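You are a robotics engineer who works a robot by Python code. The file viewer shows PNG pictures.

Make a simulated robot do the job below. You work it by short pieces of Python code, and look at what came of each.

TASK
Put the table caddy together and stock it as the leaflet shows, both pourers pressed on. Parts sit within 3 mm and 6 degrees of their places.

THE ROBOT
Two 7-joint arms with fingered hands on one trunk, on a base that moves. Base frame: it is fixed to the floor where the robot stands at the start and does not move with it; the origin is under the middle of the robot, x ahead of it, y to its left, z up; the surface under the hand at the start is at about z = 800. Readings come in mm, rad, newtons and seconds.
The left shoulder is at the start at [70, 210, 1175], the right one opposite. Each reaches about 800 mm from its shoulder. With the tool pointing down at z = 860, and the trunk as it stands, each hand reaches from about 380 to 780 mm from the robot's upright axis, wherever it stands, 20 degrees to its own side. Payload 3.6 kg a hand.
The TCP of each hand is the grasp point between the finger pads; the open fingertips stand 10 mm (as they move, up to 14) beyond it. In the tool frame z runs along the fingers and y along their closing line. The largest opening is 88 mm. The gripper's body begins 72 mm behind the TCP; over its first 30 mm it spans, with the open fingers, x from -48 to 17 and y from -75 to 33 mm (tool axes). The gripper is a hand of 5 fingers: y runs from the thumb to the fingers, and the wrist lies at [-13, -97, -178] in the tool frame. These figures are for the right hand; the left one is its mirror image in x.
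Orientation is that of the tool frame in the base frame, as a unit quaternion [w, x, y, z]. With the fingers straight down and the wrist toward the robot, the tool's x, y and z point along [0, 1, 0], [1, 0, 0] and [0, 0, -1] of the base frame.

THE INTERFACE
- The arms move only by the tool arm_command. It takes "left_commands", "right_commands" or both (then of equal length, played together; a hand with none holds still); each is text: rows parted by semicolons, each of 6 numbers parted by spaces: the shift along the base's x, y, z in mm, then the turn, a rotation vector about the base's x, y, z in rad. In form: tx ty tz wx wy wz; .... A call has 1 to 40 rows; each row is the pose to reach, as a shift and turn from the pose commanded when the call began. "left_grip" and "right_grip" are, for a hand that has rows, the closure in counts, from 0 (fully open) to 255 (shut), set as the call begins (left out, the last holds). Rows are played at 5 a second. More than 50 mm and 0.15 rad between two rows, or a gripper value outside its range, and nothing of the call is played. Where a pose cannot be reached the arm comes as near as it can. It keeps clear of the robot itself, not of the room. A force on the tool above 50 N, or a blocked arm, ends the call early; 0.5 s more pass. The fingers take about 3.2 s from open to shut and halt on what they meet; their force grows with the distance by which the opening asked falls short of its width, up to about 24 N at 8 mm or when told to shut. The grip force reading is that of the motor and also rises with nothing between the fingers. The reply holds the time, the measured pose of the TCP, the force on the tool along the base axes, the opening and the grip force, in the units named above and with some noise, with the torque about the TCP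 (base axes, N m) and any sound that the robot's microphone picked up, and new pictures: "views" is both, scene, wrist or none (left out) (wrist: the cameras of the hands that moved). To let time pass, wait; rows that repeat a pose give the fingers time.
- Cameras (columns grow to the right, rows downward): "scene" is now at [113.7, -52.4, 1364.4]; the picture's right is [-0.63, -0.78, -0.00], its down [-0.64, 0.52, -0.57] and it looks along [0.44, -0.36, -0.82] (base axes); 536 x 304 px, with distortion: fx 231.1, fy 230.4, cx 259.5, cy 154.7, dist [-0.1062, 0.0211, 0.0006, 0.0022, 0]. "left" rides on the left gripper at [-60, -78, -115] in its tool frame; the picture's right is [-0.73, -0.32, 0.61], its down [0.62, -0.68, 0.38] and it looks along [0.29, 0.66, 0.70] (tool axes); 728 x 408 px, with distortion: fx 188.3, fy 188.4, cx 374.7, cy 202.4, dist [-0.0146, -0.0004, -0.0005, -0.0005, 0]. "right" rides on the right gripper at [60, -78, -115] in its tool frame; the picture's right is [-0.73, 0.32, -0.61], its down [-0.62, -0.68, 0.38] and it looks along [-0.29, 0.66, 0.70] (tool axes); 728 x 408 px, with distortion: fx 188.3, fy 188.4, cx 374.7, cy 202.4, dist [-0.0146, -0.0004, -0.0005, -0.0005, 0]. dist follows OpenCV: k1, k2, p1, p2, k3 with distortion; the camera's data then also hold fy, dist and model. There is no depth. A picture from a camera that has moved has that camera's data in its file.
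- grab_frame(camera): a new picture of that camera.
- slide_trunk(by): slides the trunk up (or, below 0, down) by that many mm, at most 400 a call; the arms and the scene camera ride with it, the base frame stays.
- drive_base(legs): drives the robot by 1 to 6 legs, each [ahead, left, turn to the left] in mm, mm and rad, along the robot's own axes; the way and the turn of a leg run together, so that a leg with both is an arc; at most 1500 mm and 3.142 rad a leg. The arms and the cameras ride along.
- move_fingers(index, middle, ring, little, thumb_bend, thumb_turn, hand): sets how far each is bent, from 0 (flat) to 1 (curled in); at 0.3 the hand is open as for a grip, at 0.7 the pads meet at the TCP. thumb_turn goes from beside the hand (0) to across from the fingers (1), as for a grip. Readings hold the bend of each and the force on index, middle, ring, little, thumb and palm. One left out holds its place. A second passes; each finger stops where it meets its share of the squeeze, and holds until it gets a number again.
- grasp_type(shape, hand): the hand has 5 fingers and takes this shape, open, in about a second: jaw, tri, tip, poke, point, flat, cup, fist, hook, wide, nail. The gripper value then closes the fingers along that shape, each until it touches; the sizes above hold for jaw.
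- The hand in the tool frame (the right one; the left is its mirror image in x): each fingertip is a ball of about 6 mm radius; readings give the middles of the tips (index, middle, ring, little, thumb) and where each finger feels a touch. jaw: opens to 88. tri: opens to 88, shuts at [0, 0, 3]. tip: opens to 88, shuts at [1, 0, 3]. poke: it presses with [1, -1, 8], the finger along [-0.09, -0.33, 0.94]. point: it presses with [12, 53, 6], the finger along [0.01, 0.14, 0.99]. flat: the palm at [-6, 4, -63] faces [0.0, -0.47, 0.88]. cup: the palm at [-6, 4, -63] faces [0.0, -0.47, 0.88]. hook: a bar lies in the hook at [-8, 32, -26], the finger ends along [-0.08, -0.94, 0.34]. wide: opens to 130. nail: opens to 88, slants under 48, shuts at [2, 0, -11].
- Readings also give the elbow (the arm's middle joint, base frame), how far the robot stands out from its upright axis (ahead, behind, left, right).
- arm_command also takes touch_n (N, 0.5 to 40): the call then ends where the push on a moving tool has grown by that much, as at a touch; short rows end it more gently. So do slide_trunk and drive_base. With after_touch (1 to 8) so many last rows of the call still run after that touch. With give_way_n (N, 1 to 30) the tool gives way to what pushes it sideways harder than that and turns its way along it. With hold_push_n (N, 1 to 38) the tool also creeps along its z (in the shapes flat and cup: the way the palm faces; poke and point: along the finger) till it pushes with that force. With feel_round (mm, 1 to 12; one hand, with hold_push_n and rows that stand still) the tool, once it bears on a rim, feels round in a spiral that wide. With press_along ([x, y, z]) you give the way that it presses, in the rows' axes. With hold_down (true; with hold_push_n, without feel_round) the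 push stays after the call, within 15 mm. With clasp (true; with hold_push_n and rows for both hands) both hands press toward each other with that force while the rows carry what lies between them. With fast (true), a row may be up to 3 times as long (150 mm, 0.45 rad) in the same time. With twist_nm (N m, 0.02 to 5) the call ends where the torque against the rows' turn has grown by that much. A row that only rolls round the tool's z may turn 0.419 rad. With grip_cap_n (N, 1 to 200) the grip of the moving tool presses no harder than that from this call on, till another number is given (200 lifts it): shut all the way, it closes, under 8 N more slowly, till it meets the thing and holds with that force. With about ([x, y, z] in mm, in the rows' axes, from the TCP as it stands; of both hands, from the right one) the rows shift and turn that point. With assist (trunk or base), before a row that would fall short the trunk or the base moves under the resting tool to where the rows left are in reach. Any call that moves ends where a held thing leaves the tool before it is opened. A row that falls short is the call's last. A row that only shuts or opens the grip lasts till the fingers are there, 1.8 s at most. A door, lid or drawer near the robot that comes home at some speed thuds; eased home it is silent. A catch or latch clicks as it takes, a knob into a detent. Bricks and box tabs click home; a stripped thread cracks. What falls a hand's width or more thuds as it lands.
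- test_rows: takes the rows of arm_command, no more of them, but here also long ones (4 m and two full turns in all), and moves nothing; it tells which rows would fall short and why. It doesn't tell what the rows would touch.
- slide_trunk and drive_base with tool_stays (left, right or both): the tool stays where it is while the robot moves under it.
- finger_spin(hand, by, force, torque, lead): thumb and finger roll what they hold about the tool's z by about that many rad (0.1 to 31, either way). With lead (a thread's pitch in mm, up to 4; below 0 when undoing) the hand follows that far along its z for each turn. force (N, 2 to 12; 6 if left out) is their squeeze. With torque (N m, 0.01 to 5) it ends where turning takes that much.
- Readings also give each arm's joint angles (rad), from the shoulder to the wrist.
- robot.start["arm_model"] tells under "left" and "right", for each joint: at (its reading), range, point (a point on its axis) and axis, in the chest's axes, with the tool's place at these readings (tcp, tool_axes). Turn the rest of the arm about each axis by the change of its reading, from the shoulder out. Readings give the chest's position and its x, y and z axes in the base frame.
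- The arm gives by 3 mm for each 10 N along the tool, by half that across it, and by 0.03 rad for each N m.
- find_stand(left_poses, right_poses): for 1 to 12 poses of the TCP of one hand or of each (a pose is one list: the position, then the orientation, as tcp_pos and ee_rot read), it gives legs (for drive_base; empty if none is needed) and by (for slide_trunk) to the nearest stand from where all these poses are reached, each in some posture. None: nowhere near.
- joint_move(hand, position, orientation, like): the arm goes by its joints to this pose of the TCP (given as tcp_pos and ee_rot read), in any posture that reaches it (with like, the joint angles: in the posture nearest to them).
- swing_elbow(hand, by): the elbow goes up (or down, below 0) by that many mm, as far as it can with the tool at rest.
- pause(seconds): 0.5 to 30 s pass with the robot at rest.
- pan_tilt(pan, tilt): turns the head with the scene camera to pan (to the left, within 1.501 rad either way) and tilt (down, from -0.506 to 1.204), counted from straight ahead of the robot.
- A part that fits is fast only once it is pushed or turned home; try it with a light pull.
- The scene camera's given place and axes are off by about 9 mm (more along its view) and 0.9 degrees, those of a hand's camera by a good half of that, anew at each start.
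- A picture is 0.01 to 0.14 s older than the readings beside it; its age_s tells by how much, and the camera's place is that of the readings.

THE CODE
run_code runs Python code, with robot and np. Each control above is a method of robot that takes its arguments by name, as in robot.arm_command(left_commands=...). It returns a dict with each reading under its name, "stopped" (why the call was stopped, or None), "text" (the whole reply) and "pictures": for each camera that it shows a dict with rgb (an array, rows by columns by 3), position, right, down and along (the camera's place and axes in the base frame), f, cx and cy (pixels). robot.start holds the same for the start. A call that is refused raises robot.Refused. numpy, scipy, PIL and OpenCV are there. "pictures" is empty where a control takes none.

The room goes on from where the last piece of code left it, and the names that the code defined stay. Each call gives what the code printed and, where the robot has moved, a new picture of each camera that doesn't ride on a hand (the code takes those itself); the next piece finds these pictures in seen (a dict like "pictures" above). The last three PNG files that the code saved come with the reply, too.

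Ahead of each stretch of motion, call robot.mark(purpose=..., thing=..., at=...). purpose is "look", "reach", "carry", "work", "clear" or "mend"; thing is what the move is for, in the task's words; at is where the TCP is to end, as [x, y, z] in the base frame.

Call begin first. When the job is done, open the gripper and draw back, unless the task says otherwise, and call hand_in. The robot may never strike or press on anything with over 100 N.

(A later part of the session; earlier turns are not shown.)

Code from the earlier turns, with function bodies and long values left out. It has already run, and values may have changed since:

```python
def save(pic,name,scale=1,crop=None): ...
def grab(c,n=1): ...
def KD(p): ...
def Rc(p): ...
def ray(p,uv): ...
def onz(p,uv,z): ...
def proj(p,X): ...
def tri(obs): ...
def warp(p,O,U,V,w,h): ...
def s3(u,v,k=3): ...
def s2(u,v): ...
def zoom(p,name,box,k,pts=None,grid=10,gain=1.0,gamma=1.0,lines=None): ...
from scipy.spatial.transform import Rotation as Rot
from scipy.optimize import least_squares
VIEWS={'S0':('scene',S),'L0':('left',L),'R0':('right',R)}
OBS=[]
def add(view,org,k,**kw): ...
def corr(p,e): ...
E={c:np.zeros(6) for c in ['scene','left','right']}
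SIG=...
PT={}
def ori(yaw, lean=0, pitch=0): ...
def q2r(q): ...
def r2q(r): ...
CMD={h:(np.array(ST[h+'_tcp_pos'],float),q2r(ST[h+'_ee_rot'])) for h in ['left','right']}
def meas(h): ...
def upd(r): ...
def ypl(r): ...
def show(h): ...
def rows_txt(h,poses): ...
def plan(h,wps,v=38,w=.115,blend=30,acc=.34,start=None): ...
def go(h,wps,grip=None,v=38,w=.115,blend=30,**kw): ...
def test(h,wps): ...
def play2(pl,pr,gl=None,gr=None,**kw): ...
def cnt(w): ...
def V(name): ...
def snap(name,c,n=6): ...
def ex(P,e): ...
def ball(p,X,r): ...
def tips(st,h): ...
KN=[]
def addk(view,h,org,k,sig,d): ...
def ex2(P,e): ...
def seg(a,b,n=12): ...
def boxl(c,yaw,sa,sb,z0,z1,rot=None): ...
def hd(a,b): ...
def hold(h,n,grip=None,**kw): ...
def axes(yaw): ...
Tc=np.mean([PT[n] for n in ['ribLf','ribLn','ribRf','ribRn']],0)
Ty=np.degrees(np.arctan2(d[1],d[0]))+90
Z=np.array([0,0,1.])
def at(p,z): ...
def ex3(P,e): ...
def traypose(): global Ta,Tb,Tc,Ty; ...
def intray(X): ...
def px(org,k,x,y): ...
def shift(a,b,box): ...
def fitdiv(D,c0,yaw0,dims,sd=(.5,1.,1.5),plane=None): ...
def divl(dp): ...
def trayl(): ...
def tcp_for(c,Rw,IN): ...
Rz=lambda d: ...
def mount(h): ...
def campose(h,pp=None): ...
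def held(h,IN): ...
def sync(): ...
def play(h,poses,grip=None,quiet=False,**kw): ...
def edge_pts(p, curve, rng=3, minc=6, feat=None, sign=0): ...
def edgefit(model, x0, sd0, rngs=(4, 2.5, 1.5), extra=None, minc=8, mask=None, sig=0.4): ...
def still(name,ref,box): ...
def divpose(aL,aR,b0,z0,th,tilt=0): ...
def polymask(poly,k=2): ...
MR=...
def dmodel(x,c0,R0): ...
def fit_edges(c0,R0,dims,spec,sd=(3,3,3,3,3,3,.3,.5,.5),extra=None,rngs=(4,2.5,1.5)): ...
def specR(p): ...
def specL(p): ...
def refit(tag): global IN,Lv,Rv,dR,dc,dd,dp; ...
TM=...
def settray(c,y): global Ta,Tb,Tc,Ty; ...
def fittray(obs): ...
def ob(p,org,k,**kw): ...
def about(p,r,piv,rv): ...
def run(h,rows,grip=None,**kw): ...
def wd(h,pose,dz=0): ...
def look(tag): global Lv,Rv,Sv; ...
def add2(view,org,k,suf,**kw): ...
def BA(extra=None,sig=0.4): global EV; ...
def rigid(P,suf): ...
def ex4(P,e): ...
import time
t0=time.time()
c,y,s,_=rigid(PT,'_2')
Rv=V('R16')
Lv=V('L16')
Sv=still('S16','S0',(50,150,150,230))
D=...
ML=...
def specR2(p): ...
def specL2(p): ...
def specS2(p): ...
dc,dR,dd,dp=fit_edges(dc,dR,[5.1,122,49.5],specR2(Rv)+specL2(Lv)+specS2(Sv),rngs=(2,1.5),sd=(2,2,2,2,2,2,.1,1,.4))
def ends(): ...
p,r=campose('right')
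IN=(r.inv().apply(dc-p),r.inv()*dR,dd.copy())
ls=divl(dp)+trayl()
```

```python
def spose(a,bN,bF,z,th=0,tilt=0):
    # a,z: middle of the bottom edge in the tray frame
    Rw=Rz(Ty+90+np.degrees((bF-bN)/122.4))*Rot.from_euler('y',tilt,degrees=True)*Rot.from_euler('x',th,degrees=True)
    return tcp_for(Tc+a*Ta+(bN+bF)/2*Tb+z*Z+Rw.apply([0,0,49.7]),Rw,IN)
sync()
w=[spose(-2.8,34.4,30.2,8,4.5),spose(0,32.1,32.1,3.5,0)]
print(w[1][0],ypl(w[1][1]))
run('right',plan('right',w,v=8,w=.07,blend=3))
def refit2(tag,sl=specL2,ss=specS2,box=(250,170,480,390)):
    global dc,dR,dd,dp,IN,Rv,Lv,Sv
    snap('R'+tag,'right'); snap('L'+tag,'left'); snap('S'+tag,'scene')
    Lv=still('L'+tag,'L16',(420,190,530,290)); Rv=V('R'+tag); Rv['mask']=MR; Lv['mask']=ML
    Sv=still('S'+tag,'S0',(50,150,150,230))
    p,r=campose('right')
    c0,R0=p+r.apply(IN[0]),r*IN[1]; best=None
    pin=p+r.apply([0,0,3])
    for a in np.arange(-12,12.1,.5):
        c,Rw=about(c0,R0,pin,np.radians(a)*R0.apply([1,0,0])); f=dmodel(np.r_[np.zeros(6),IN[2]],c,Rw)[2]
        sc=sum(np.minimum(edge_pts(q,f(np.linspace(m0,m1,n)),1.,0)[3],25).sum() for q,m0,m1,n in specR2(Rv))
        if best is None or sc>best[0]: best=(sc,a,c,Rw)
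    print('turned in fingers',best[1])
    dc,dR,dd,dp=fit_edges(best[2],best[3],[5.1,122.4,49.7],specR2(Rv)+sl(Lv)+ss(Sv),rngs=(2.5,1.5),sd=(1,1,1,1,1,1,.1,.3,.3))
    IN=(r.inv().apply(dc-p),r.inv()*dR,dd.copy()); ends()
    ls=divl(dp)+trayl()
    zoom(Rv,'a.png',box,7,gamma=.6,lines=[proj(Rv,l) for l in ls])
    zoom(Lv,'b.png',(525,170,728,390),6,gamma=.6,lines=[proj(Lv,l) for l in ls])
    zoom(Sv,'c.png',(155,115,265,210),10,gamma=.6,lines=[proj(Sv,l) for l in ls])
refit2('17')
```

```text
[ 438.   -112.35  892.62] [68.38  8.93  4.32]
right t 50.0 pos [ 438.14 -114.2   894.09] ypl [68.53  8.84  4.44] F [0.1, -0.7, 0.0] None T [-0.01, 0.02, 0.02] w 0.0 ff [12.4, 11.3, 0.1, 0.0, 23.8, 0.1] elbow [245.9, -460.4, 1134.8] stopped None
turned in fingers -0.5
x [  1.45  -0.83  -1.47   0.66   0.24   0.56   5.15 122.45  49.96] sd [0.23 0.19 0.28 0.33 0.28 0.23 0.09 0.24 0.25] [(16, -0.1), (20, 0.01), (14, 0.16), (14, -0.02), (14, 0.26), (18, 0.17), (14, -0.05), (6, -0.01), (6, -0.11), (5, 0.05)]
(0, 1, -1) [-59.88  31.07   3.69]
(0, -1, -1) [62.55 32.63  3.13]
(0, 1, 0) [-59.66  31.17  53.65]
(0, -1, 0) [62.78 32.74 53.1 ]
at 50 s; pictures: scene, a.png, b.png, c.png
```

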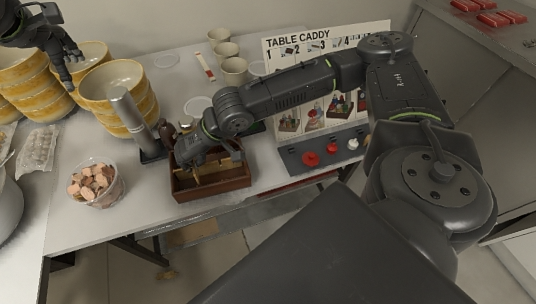

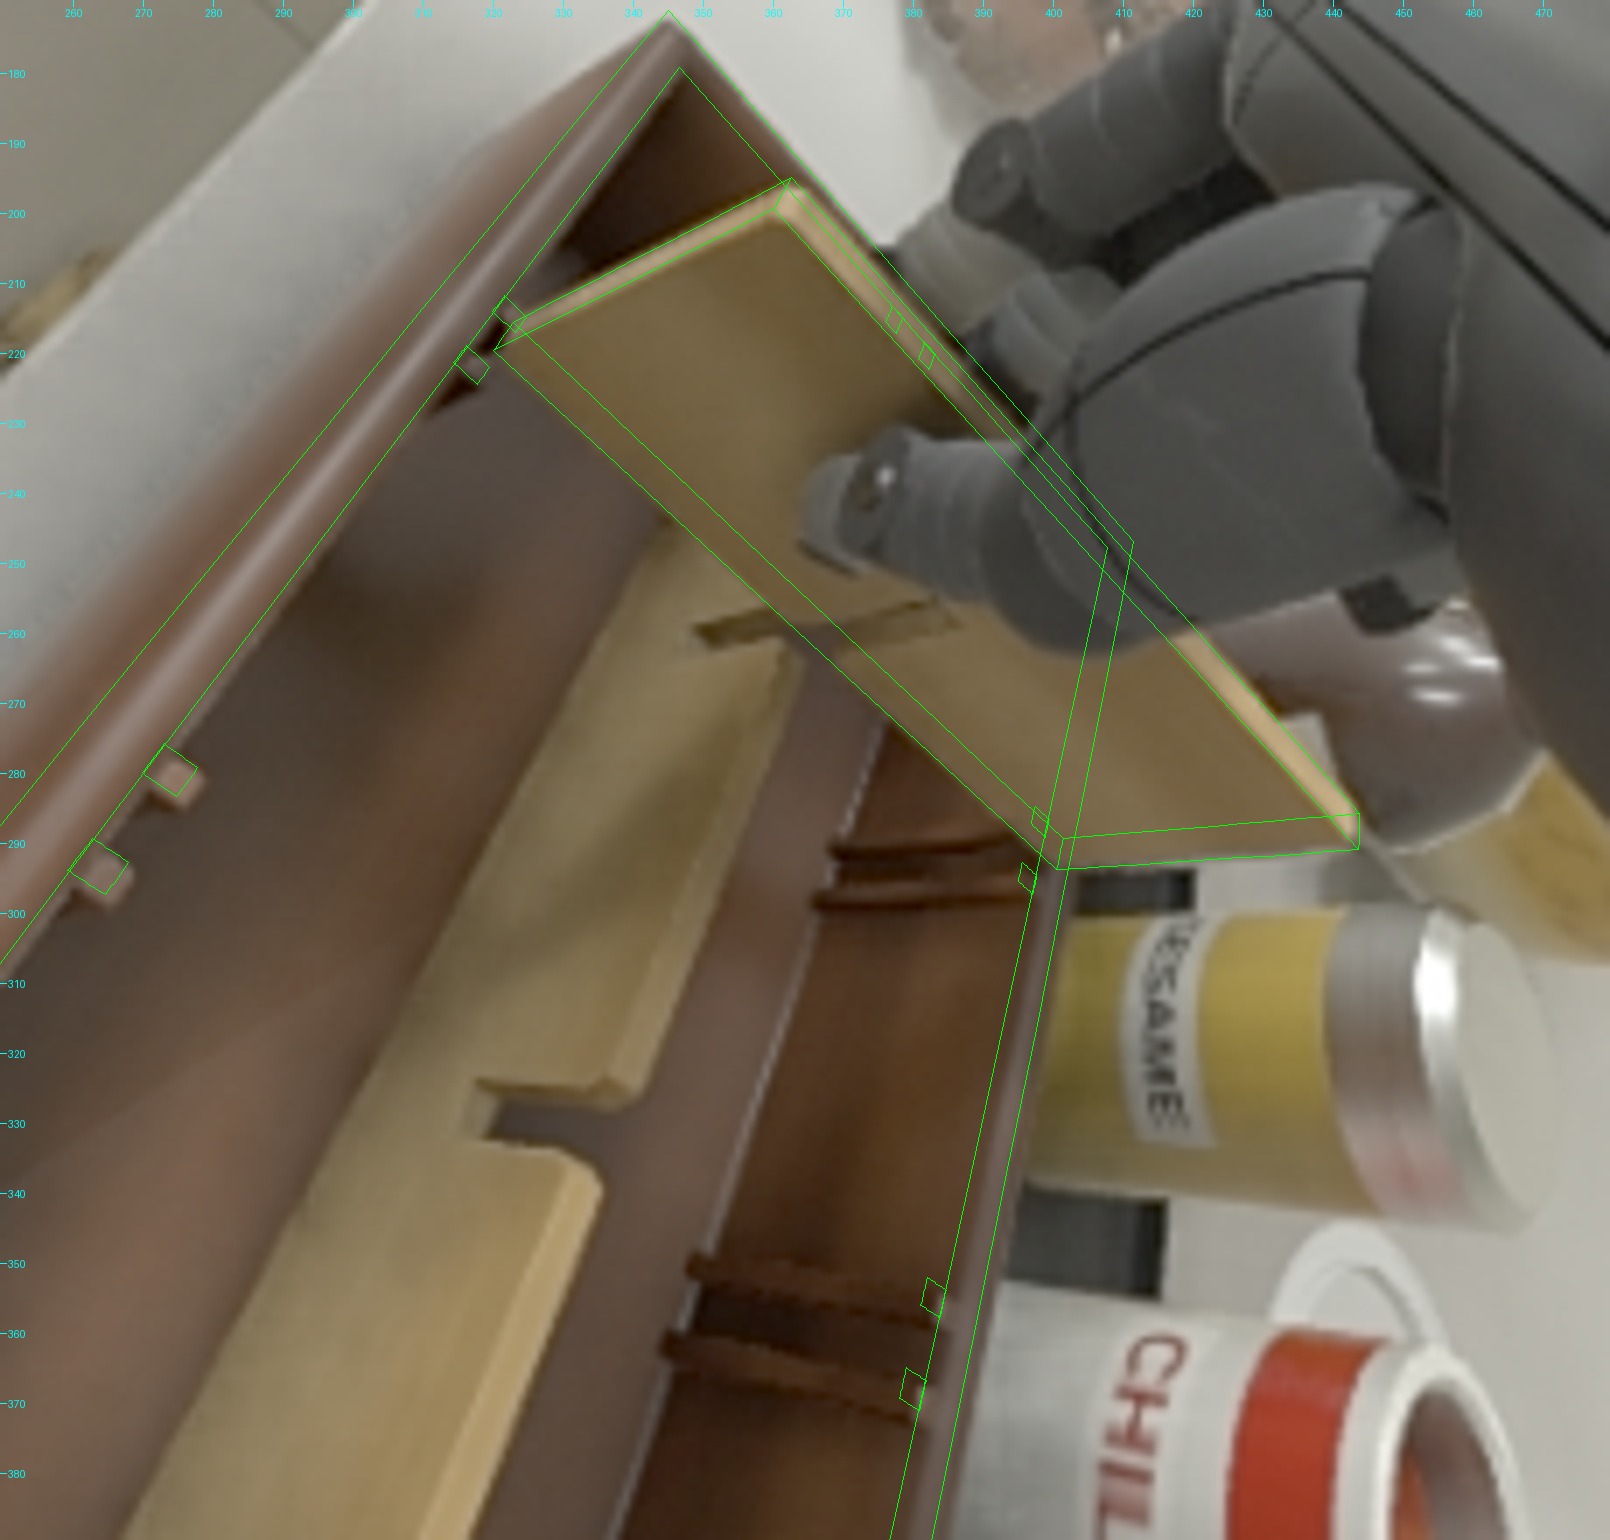

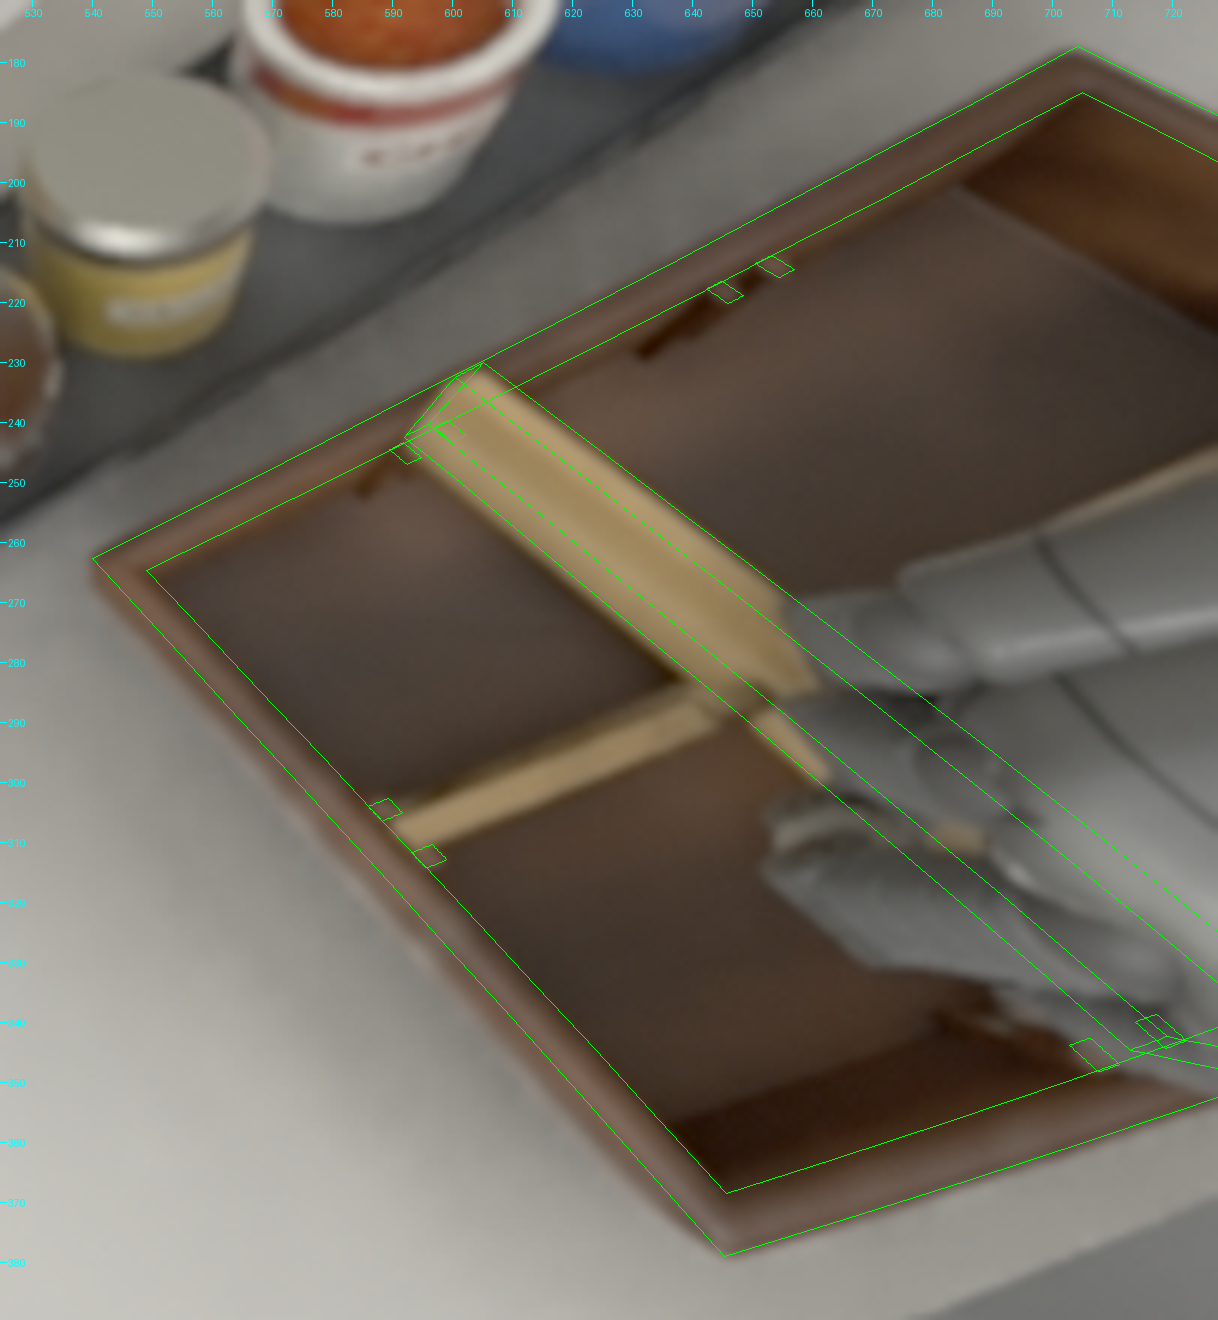

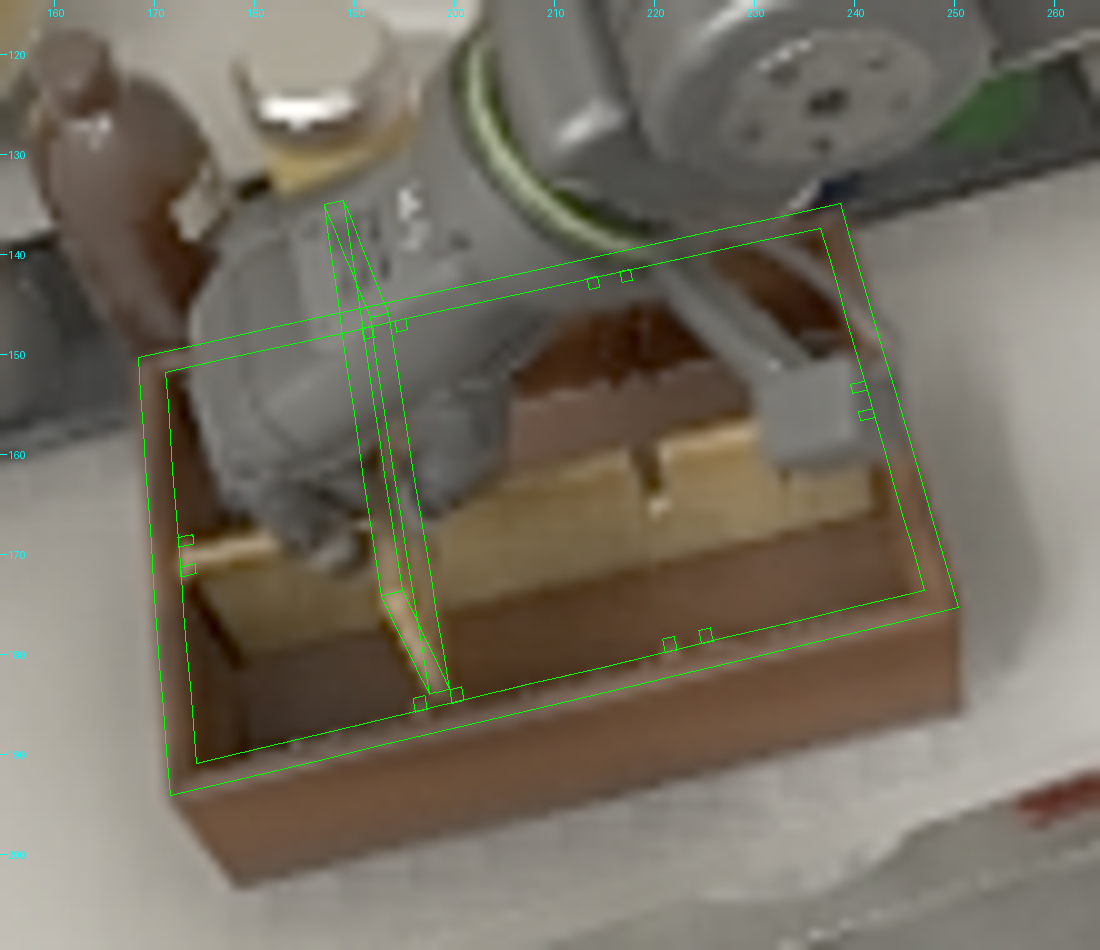

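```python
def register(p,obs):
    sd=np.array([1,1,1,.002,.002,.002])
    def f(x): return np.concatenate([x]+[(proj(corr(p,x*sd),Tc+1.002*(TM[n][0]*Ta+TM[n][1]*Tb))-uv)/(.25 if n[0]=='r' else .6) for _,n,uv in obs])
    s=least_squares(f,np.zeros(6)); q=corr(p,s.x*sd); print('cam shift',q['position']-p['position'],s.fun.round(1)); return q
def refit3(Rq,sl=specL2,ss=specS2,box=(250,170,480,390)):
    global dc,dR,dd,dp,IN
    dc,dR,dd,dp=fit_edges(dc,dR,[5.1,122.4,49.7],specR2(Rq)+sl(Lv)+ss(Sv),rngs=(2.5,1.5),sd=(1,1,1,1,1,1,.1,.3,.3))
    sync(); p,r=CMD['right']; IN=(r.inv().apply(dc-p),r.inv()*dR,dd.copy()); ends()
    zoom(Rq,'a.png',box,7,gamma=.6,lines=[proj(Rq,l) for l in divl(dp)+trayl()])
Rq=register(Rv,ob(Rv,(250,170),7,rn2=(474,371),rn3=(177,779),rn4=(105,877),rf3=(944,1307),rf4=(922,1400),NL=(670,14)))
refit3(Rq)
```

```text
cam shift [-0.48  0.53 -0.57] [-0.7 -0.4  0.3  0.7 -0.1  1.   1.8 -0.2 -0.6  0.5 -0.3  0.1 -0.9 -0.1
  0.1 -0.4  0.5 -0.1]
x [  0.64   0.45  -0.74   0.45   0.15   0.25   5.15 122.62  49.93] sd [0.24 0.2  0.28 0.32 0.28 0.23 0.09 0.25 0.25] [(16, -0.03), (20, -0.06), (13, 0.19), (14, -0.22), (14, 0.31), (18, 0.14), (14, -0.0), (6, -0.2), (6, 0.12), (5, -0.02)]
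(0, 1, -1) [-60.81  31.3    3.47]
(0, -1, -1) [61.78 33.39  1.94]
(0, 1, 0) [-60.19  31.54  53.4 ]
(0, -1, 0) [62.4  33.63 51.87]
at 50 s; pictures: a.png
```

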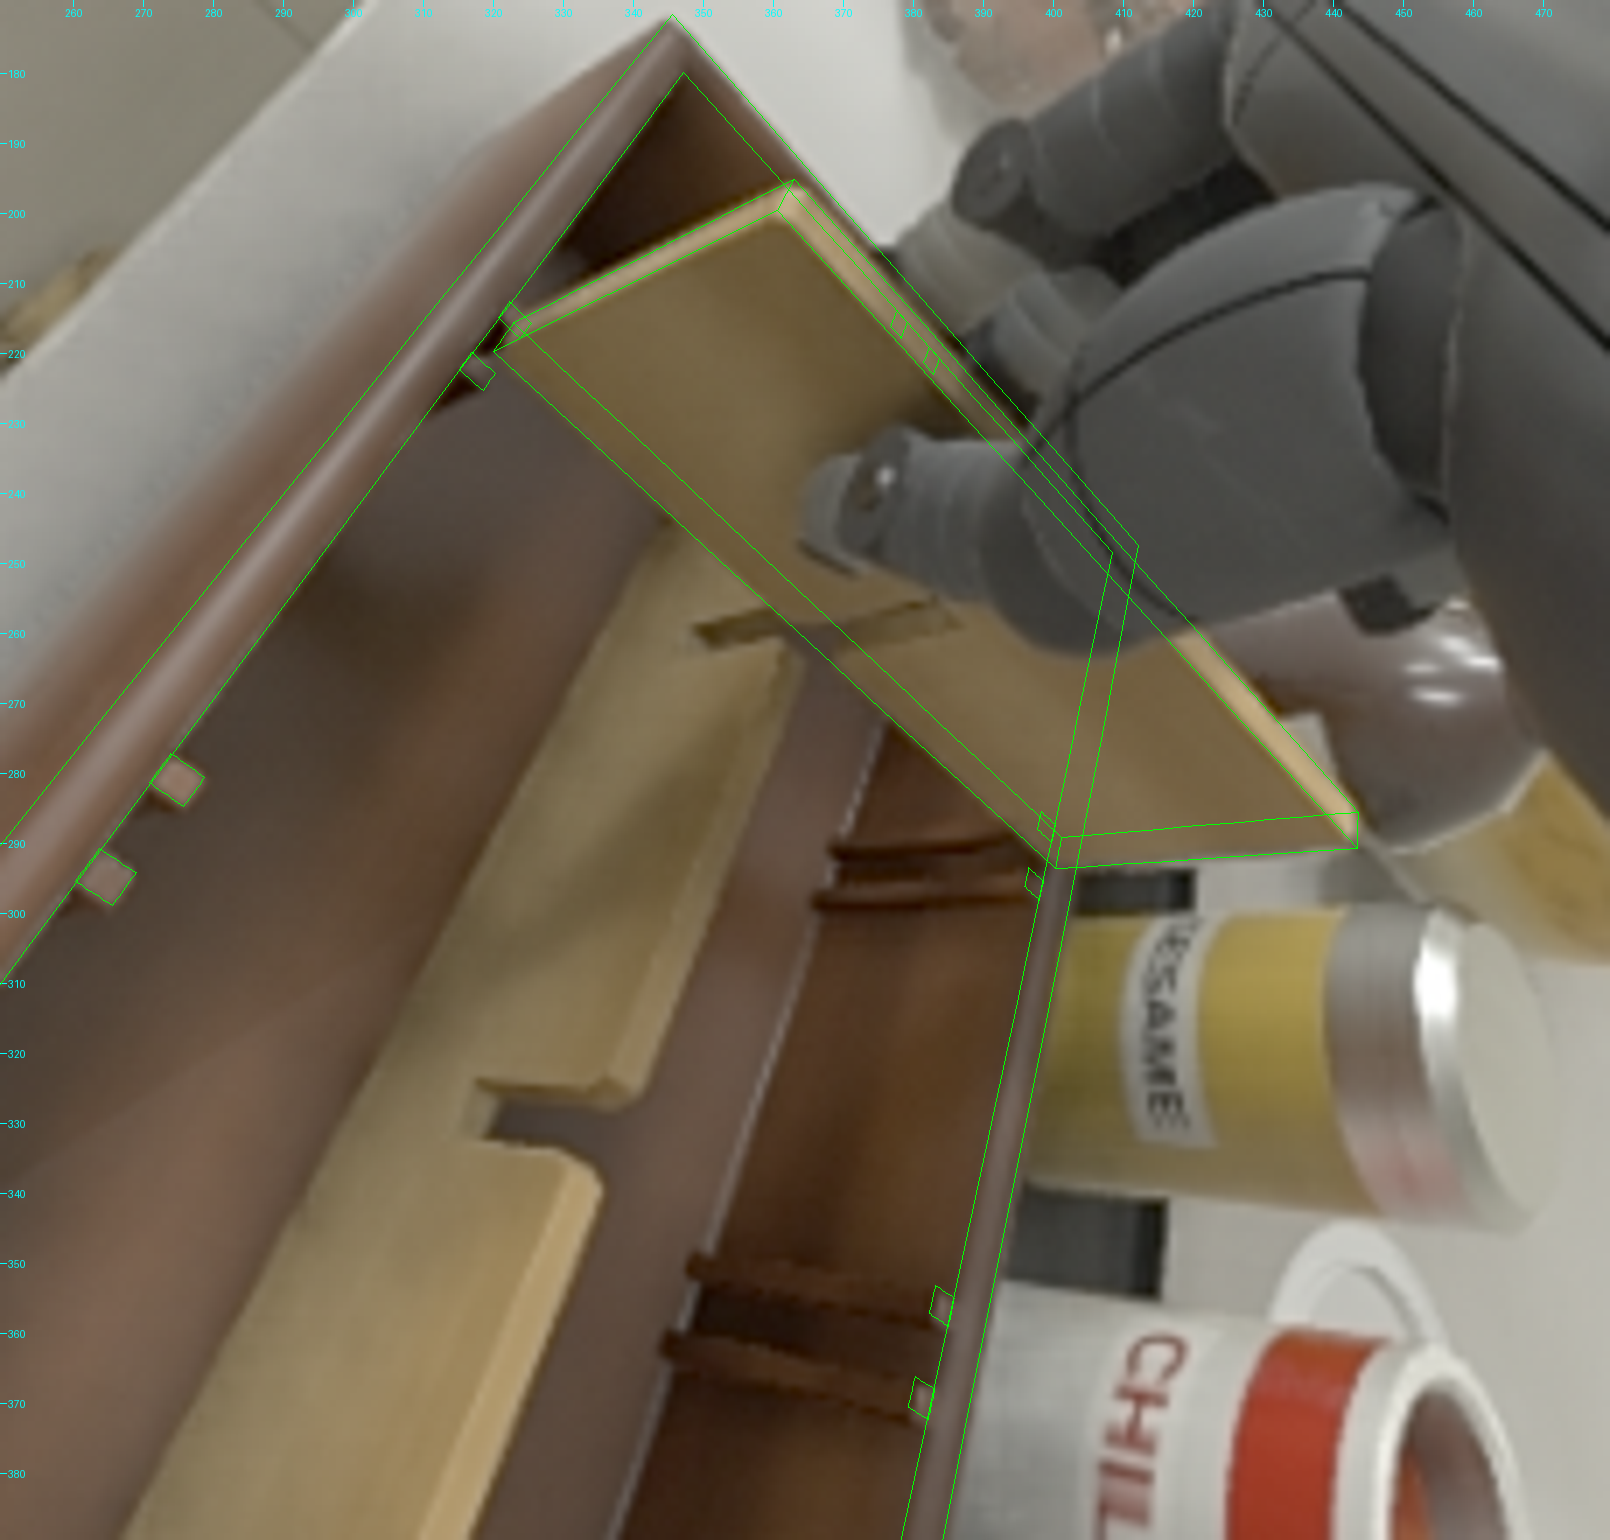

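```python
rows=[spose(-.15,32.1,32.3,z,.5,.2) for z in (2.2,1.2,0,-1.5,-3.5,-7)]
run('right',rows,touch_n=4)
refit2('18')
zoom(Rv,'c.png',(290,185,460,320),9,gamma=.55)
```

```text
right t 51.7 pos [ 437.28 -113.81  884.14] ypl [67.46  8.86  4.52] F [2.6, 0.0, 1.8] None T [0.03, -0.03, -0.02] w 0.0 ff [13.6, 11.3, 0.0, 0.0, 24.0, 0.1] elbow [245.0, -459.9, 1131.2] stopped None
turned in fingers 0.0
x [ -0.96  -0.94   0.64   0.16  -1.12  -0.41   5.14 122.34  49.85] sd [0.25 0.2  0.28 0.33 0.29 0.23 0.09 0.24 0.25] [(16, -0.0), (19, -0.11), (14, 0.16), (14, 0.04), (14, 0.01), (18, 0.18), (14, 0.15), (6, 0.05), (6, 0.06), (6, -0.12)]
(0, 1, -1) [-60.78  32.53  -5.6 ]
(0, -1, -1) [61.54 31.48 -7.44]
(0, 1, 0) [-60.04  31.72  44.24]
(0, -1, 0) [62.28 30.66 42.4 ]
at 52 s; pictures: scene, a.png, b.png, c.png
```

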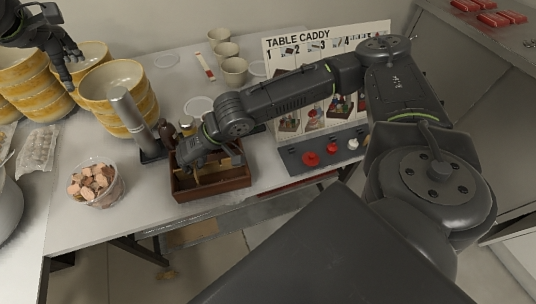

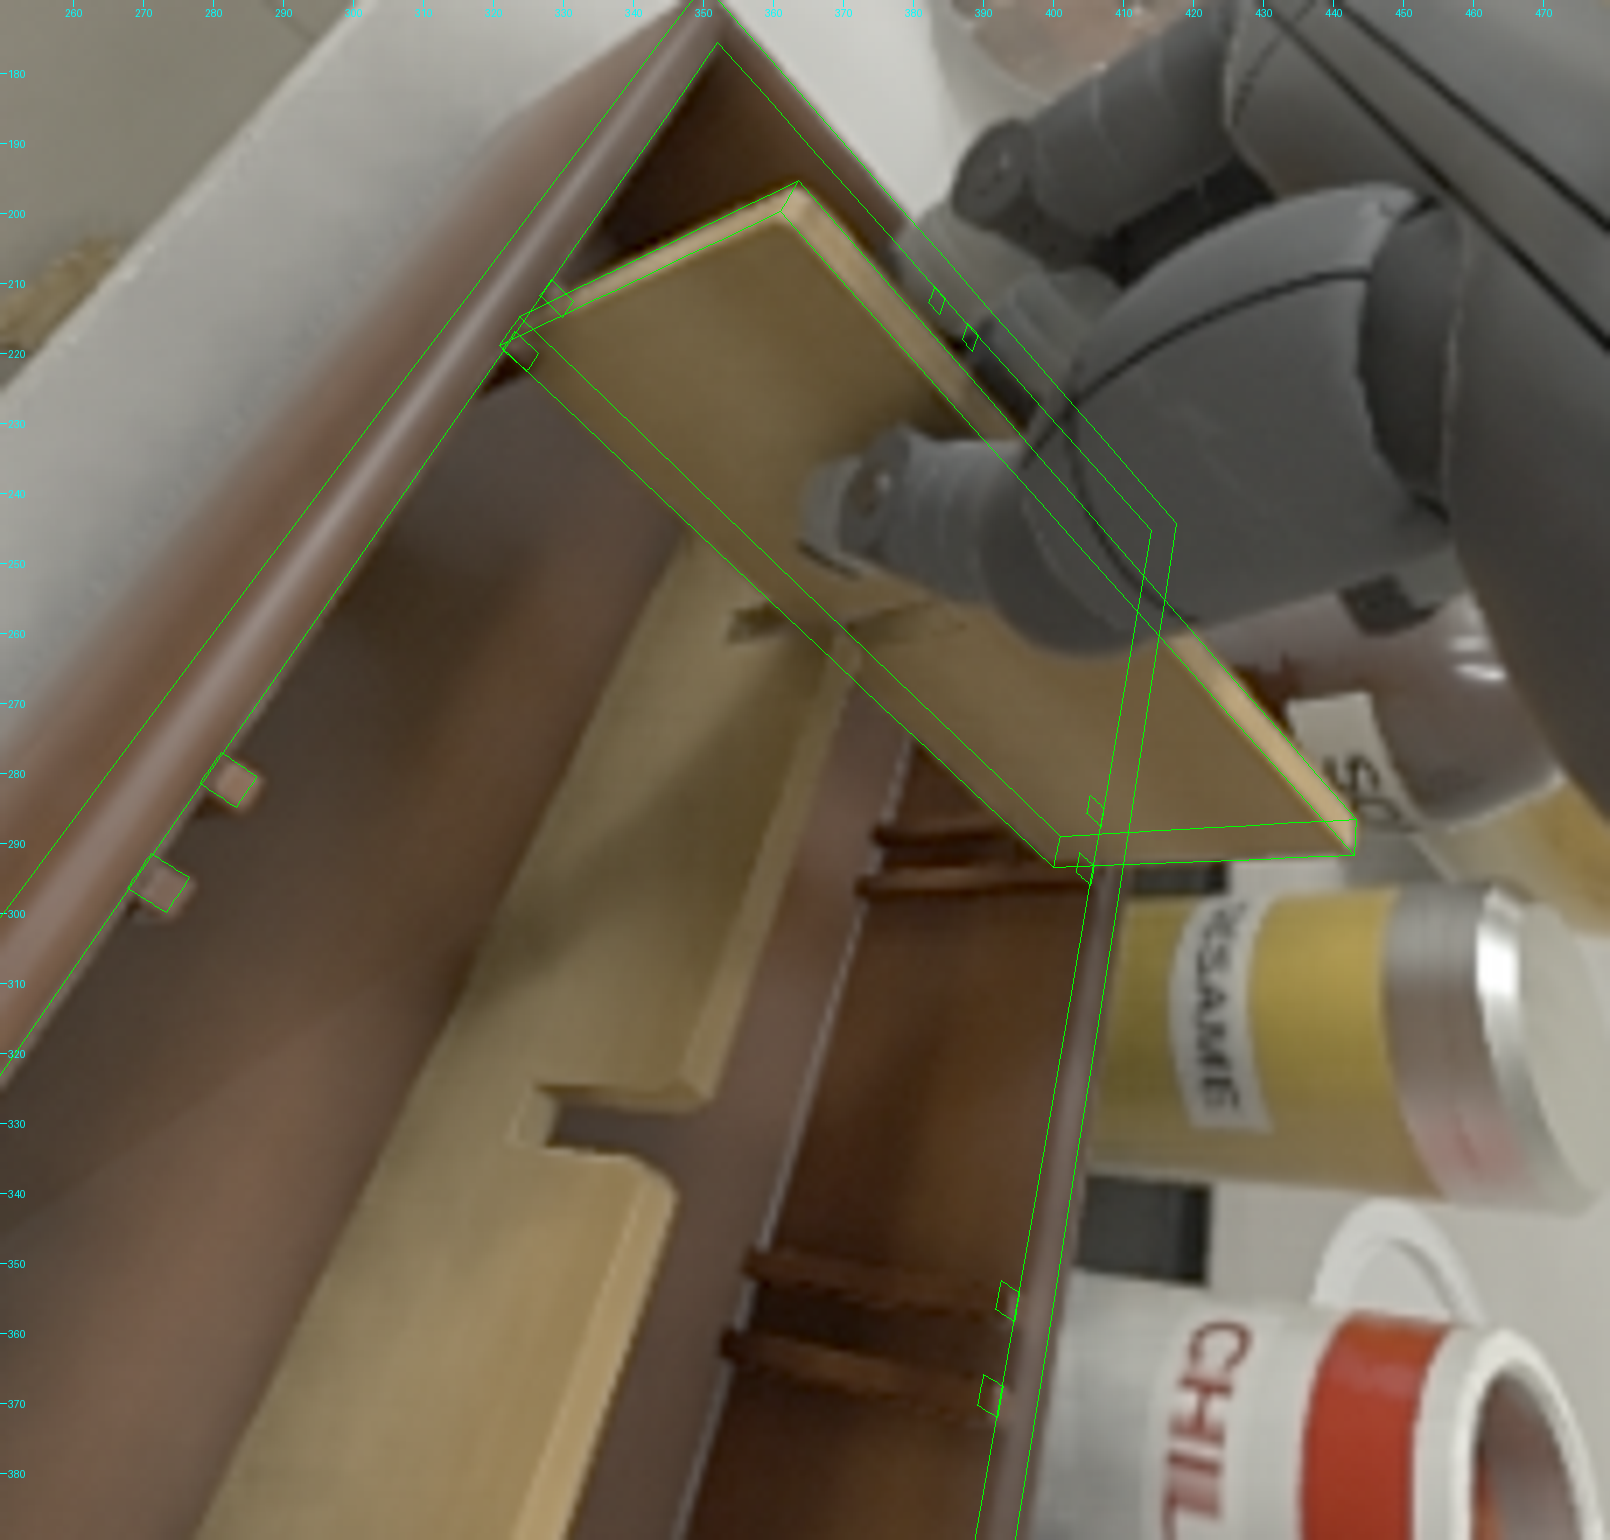

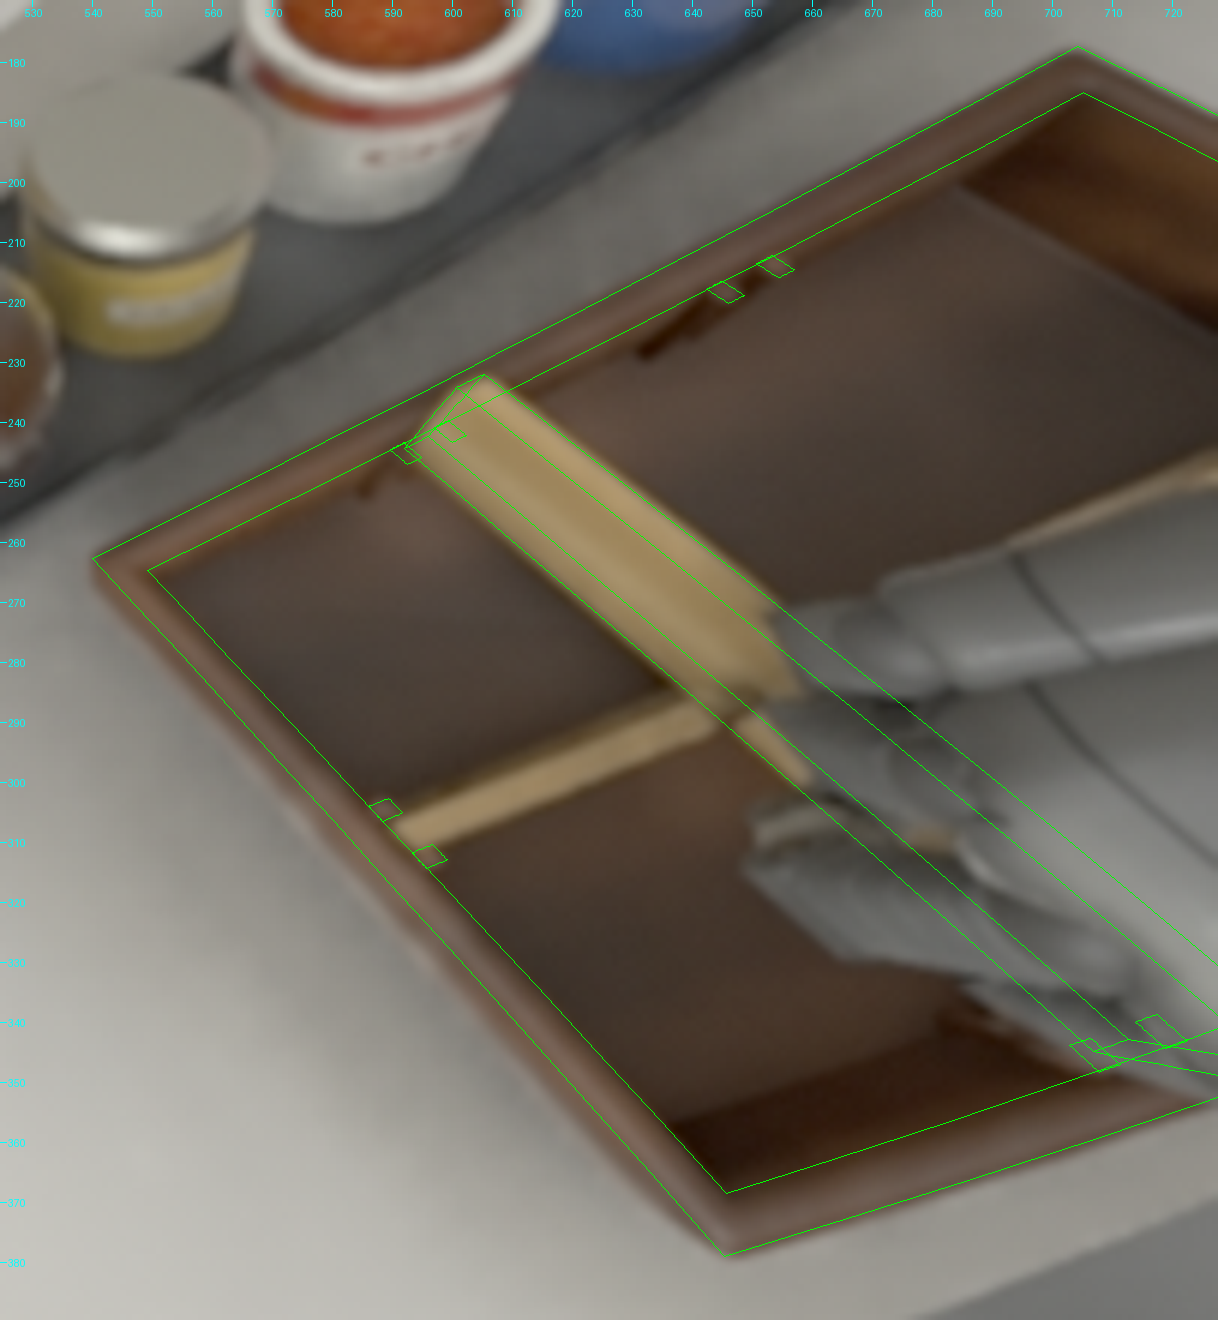

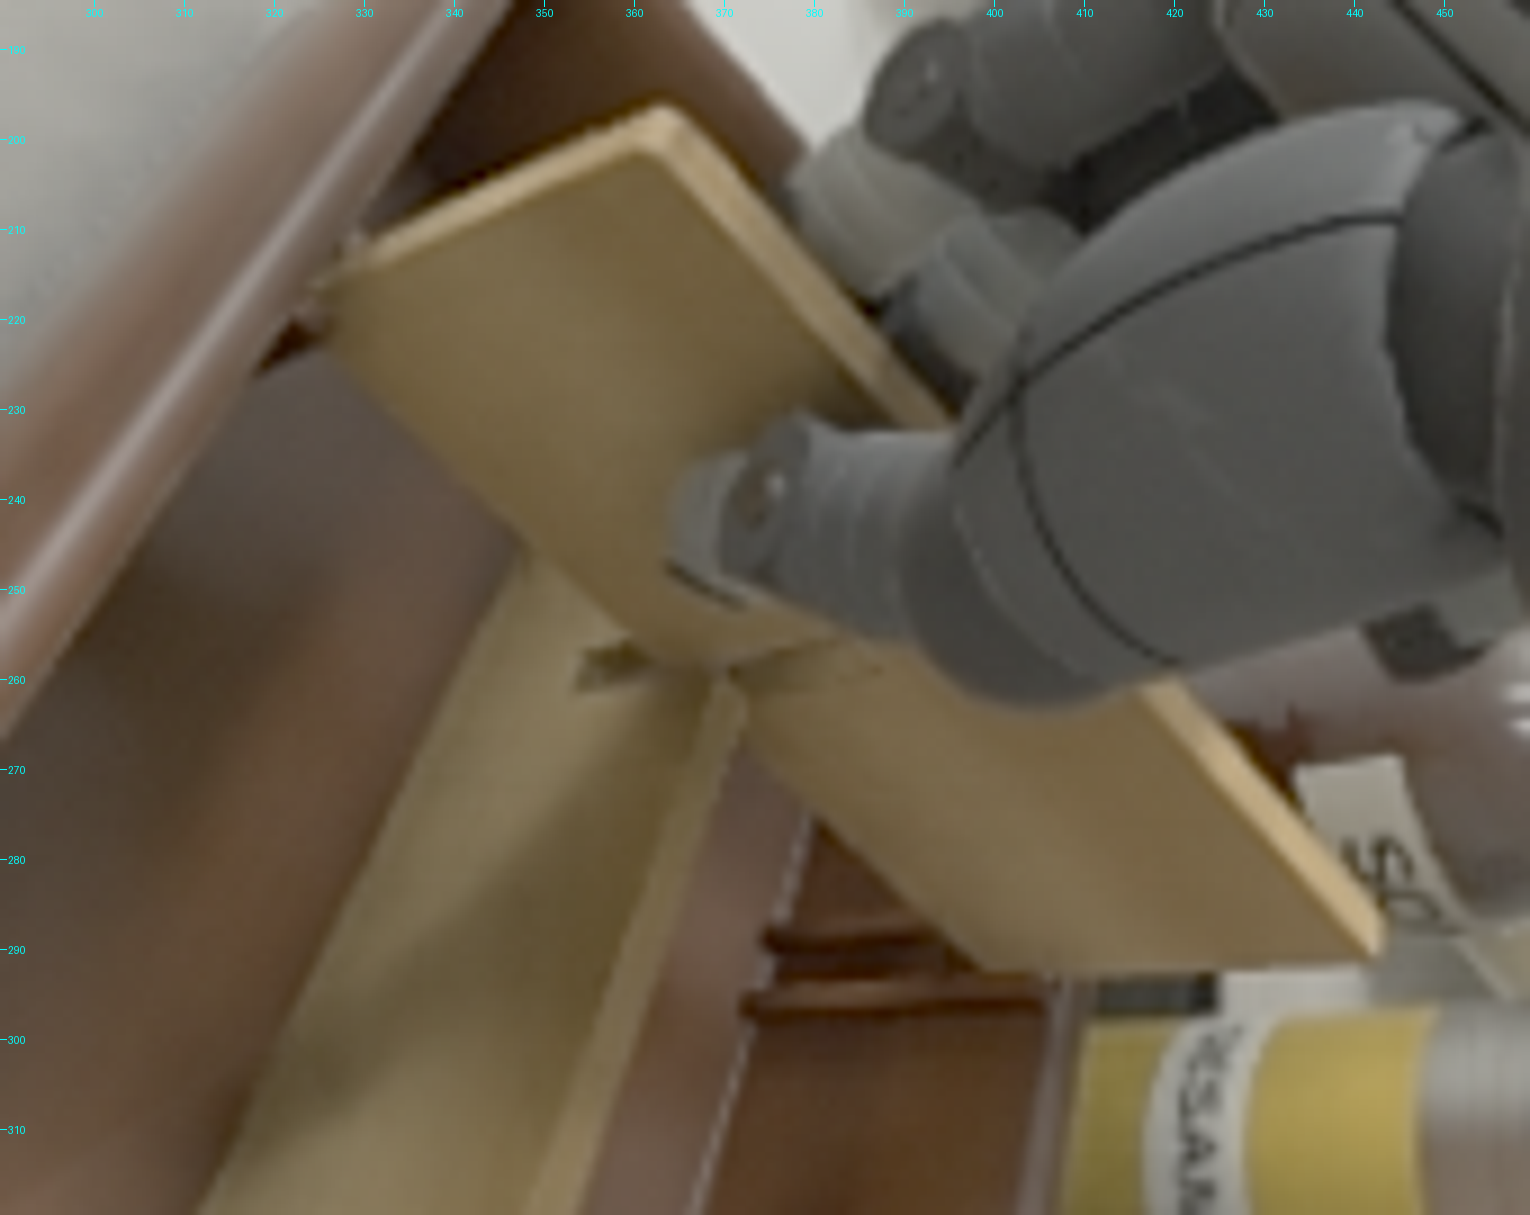

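```python
sync(); p,r=CMD['right']
robot.mark(purpose='work',thing='short divider',at=list(map(float,p-43*Z)))
ds=[1,4,9,14,19,24,29,33,36,38.5,40.5,42,43.5,45,46.5,48,49.5]
run('right',[(p-d*Z+.45*Ta+.3*Tb,r) for d in ds],touch_n=6); print(intray(CMD['right'][0]),intray(p))
dp=held('right',IN); ends()
look('19')
zoom(Rv,'a.png',(250,150,500,390),6,gamma=.6)
zoom(Lv,'b.png',(525,170,728,390),5,gamma=.6)
```

```text
right t 55.5 pos [ 436.92 -111.52  841.87] ypl [67.6   8.8   4.46] F [-0.9, -0.7, -0.3] None T [0.01, 0.0, 0.01] w 0.0 ff [12.4, 11.9, 0.1, 0.0, 24.2, 0.0] elbow [251.6, -455.4, 1111.8] stopped stopped in row 16 (right hand): the force on the tool changed by as much as was asked; the commanded pose now lies on the row's line, as far along as the tool got
   >> stopped in row 16 (right hand): the force on the tool changed by as much as was asked; the commanded pose now lies on the row's line, as far along as the tool got
[-24.59  32.87 -14.05] [-23.36  30.91  28.22]
(0, 1, -1) [-62.05  34.37 -47.84]
(0, -1, -1) [ 60.27  33.6  -49.79]
(0, 1, 0) [-61.26  33.61   2.01]
(0, -1, 0) [61.06 32.84  0.05]
at 55 s; pictures: scene, a.png, b.png
```

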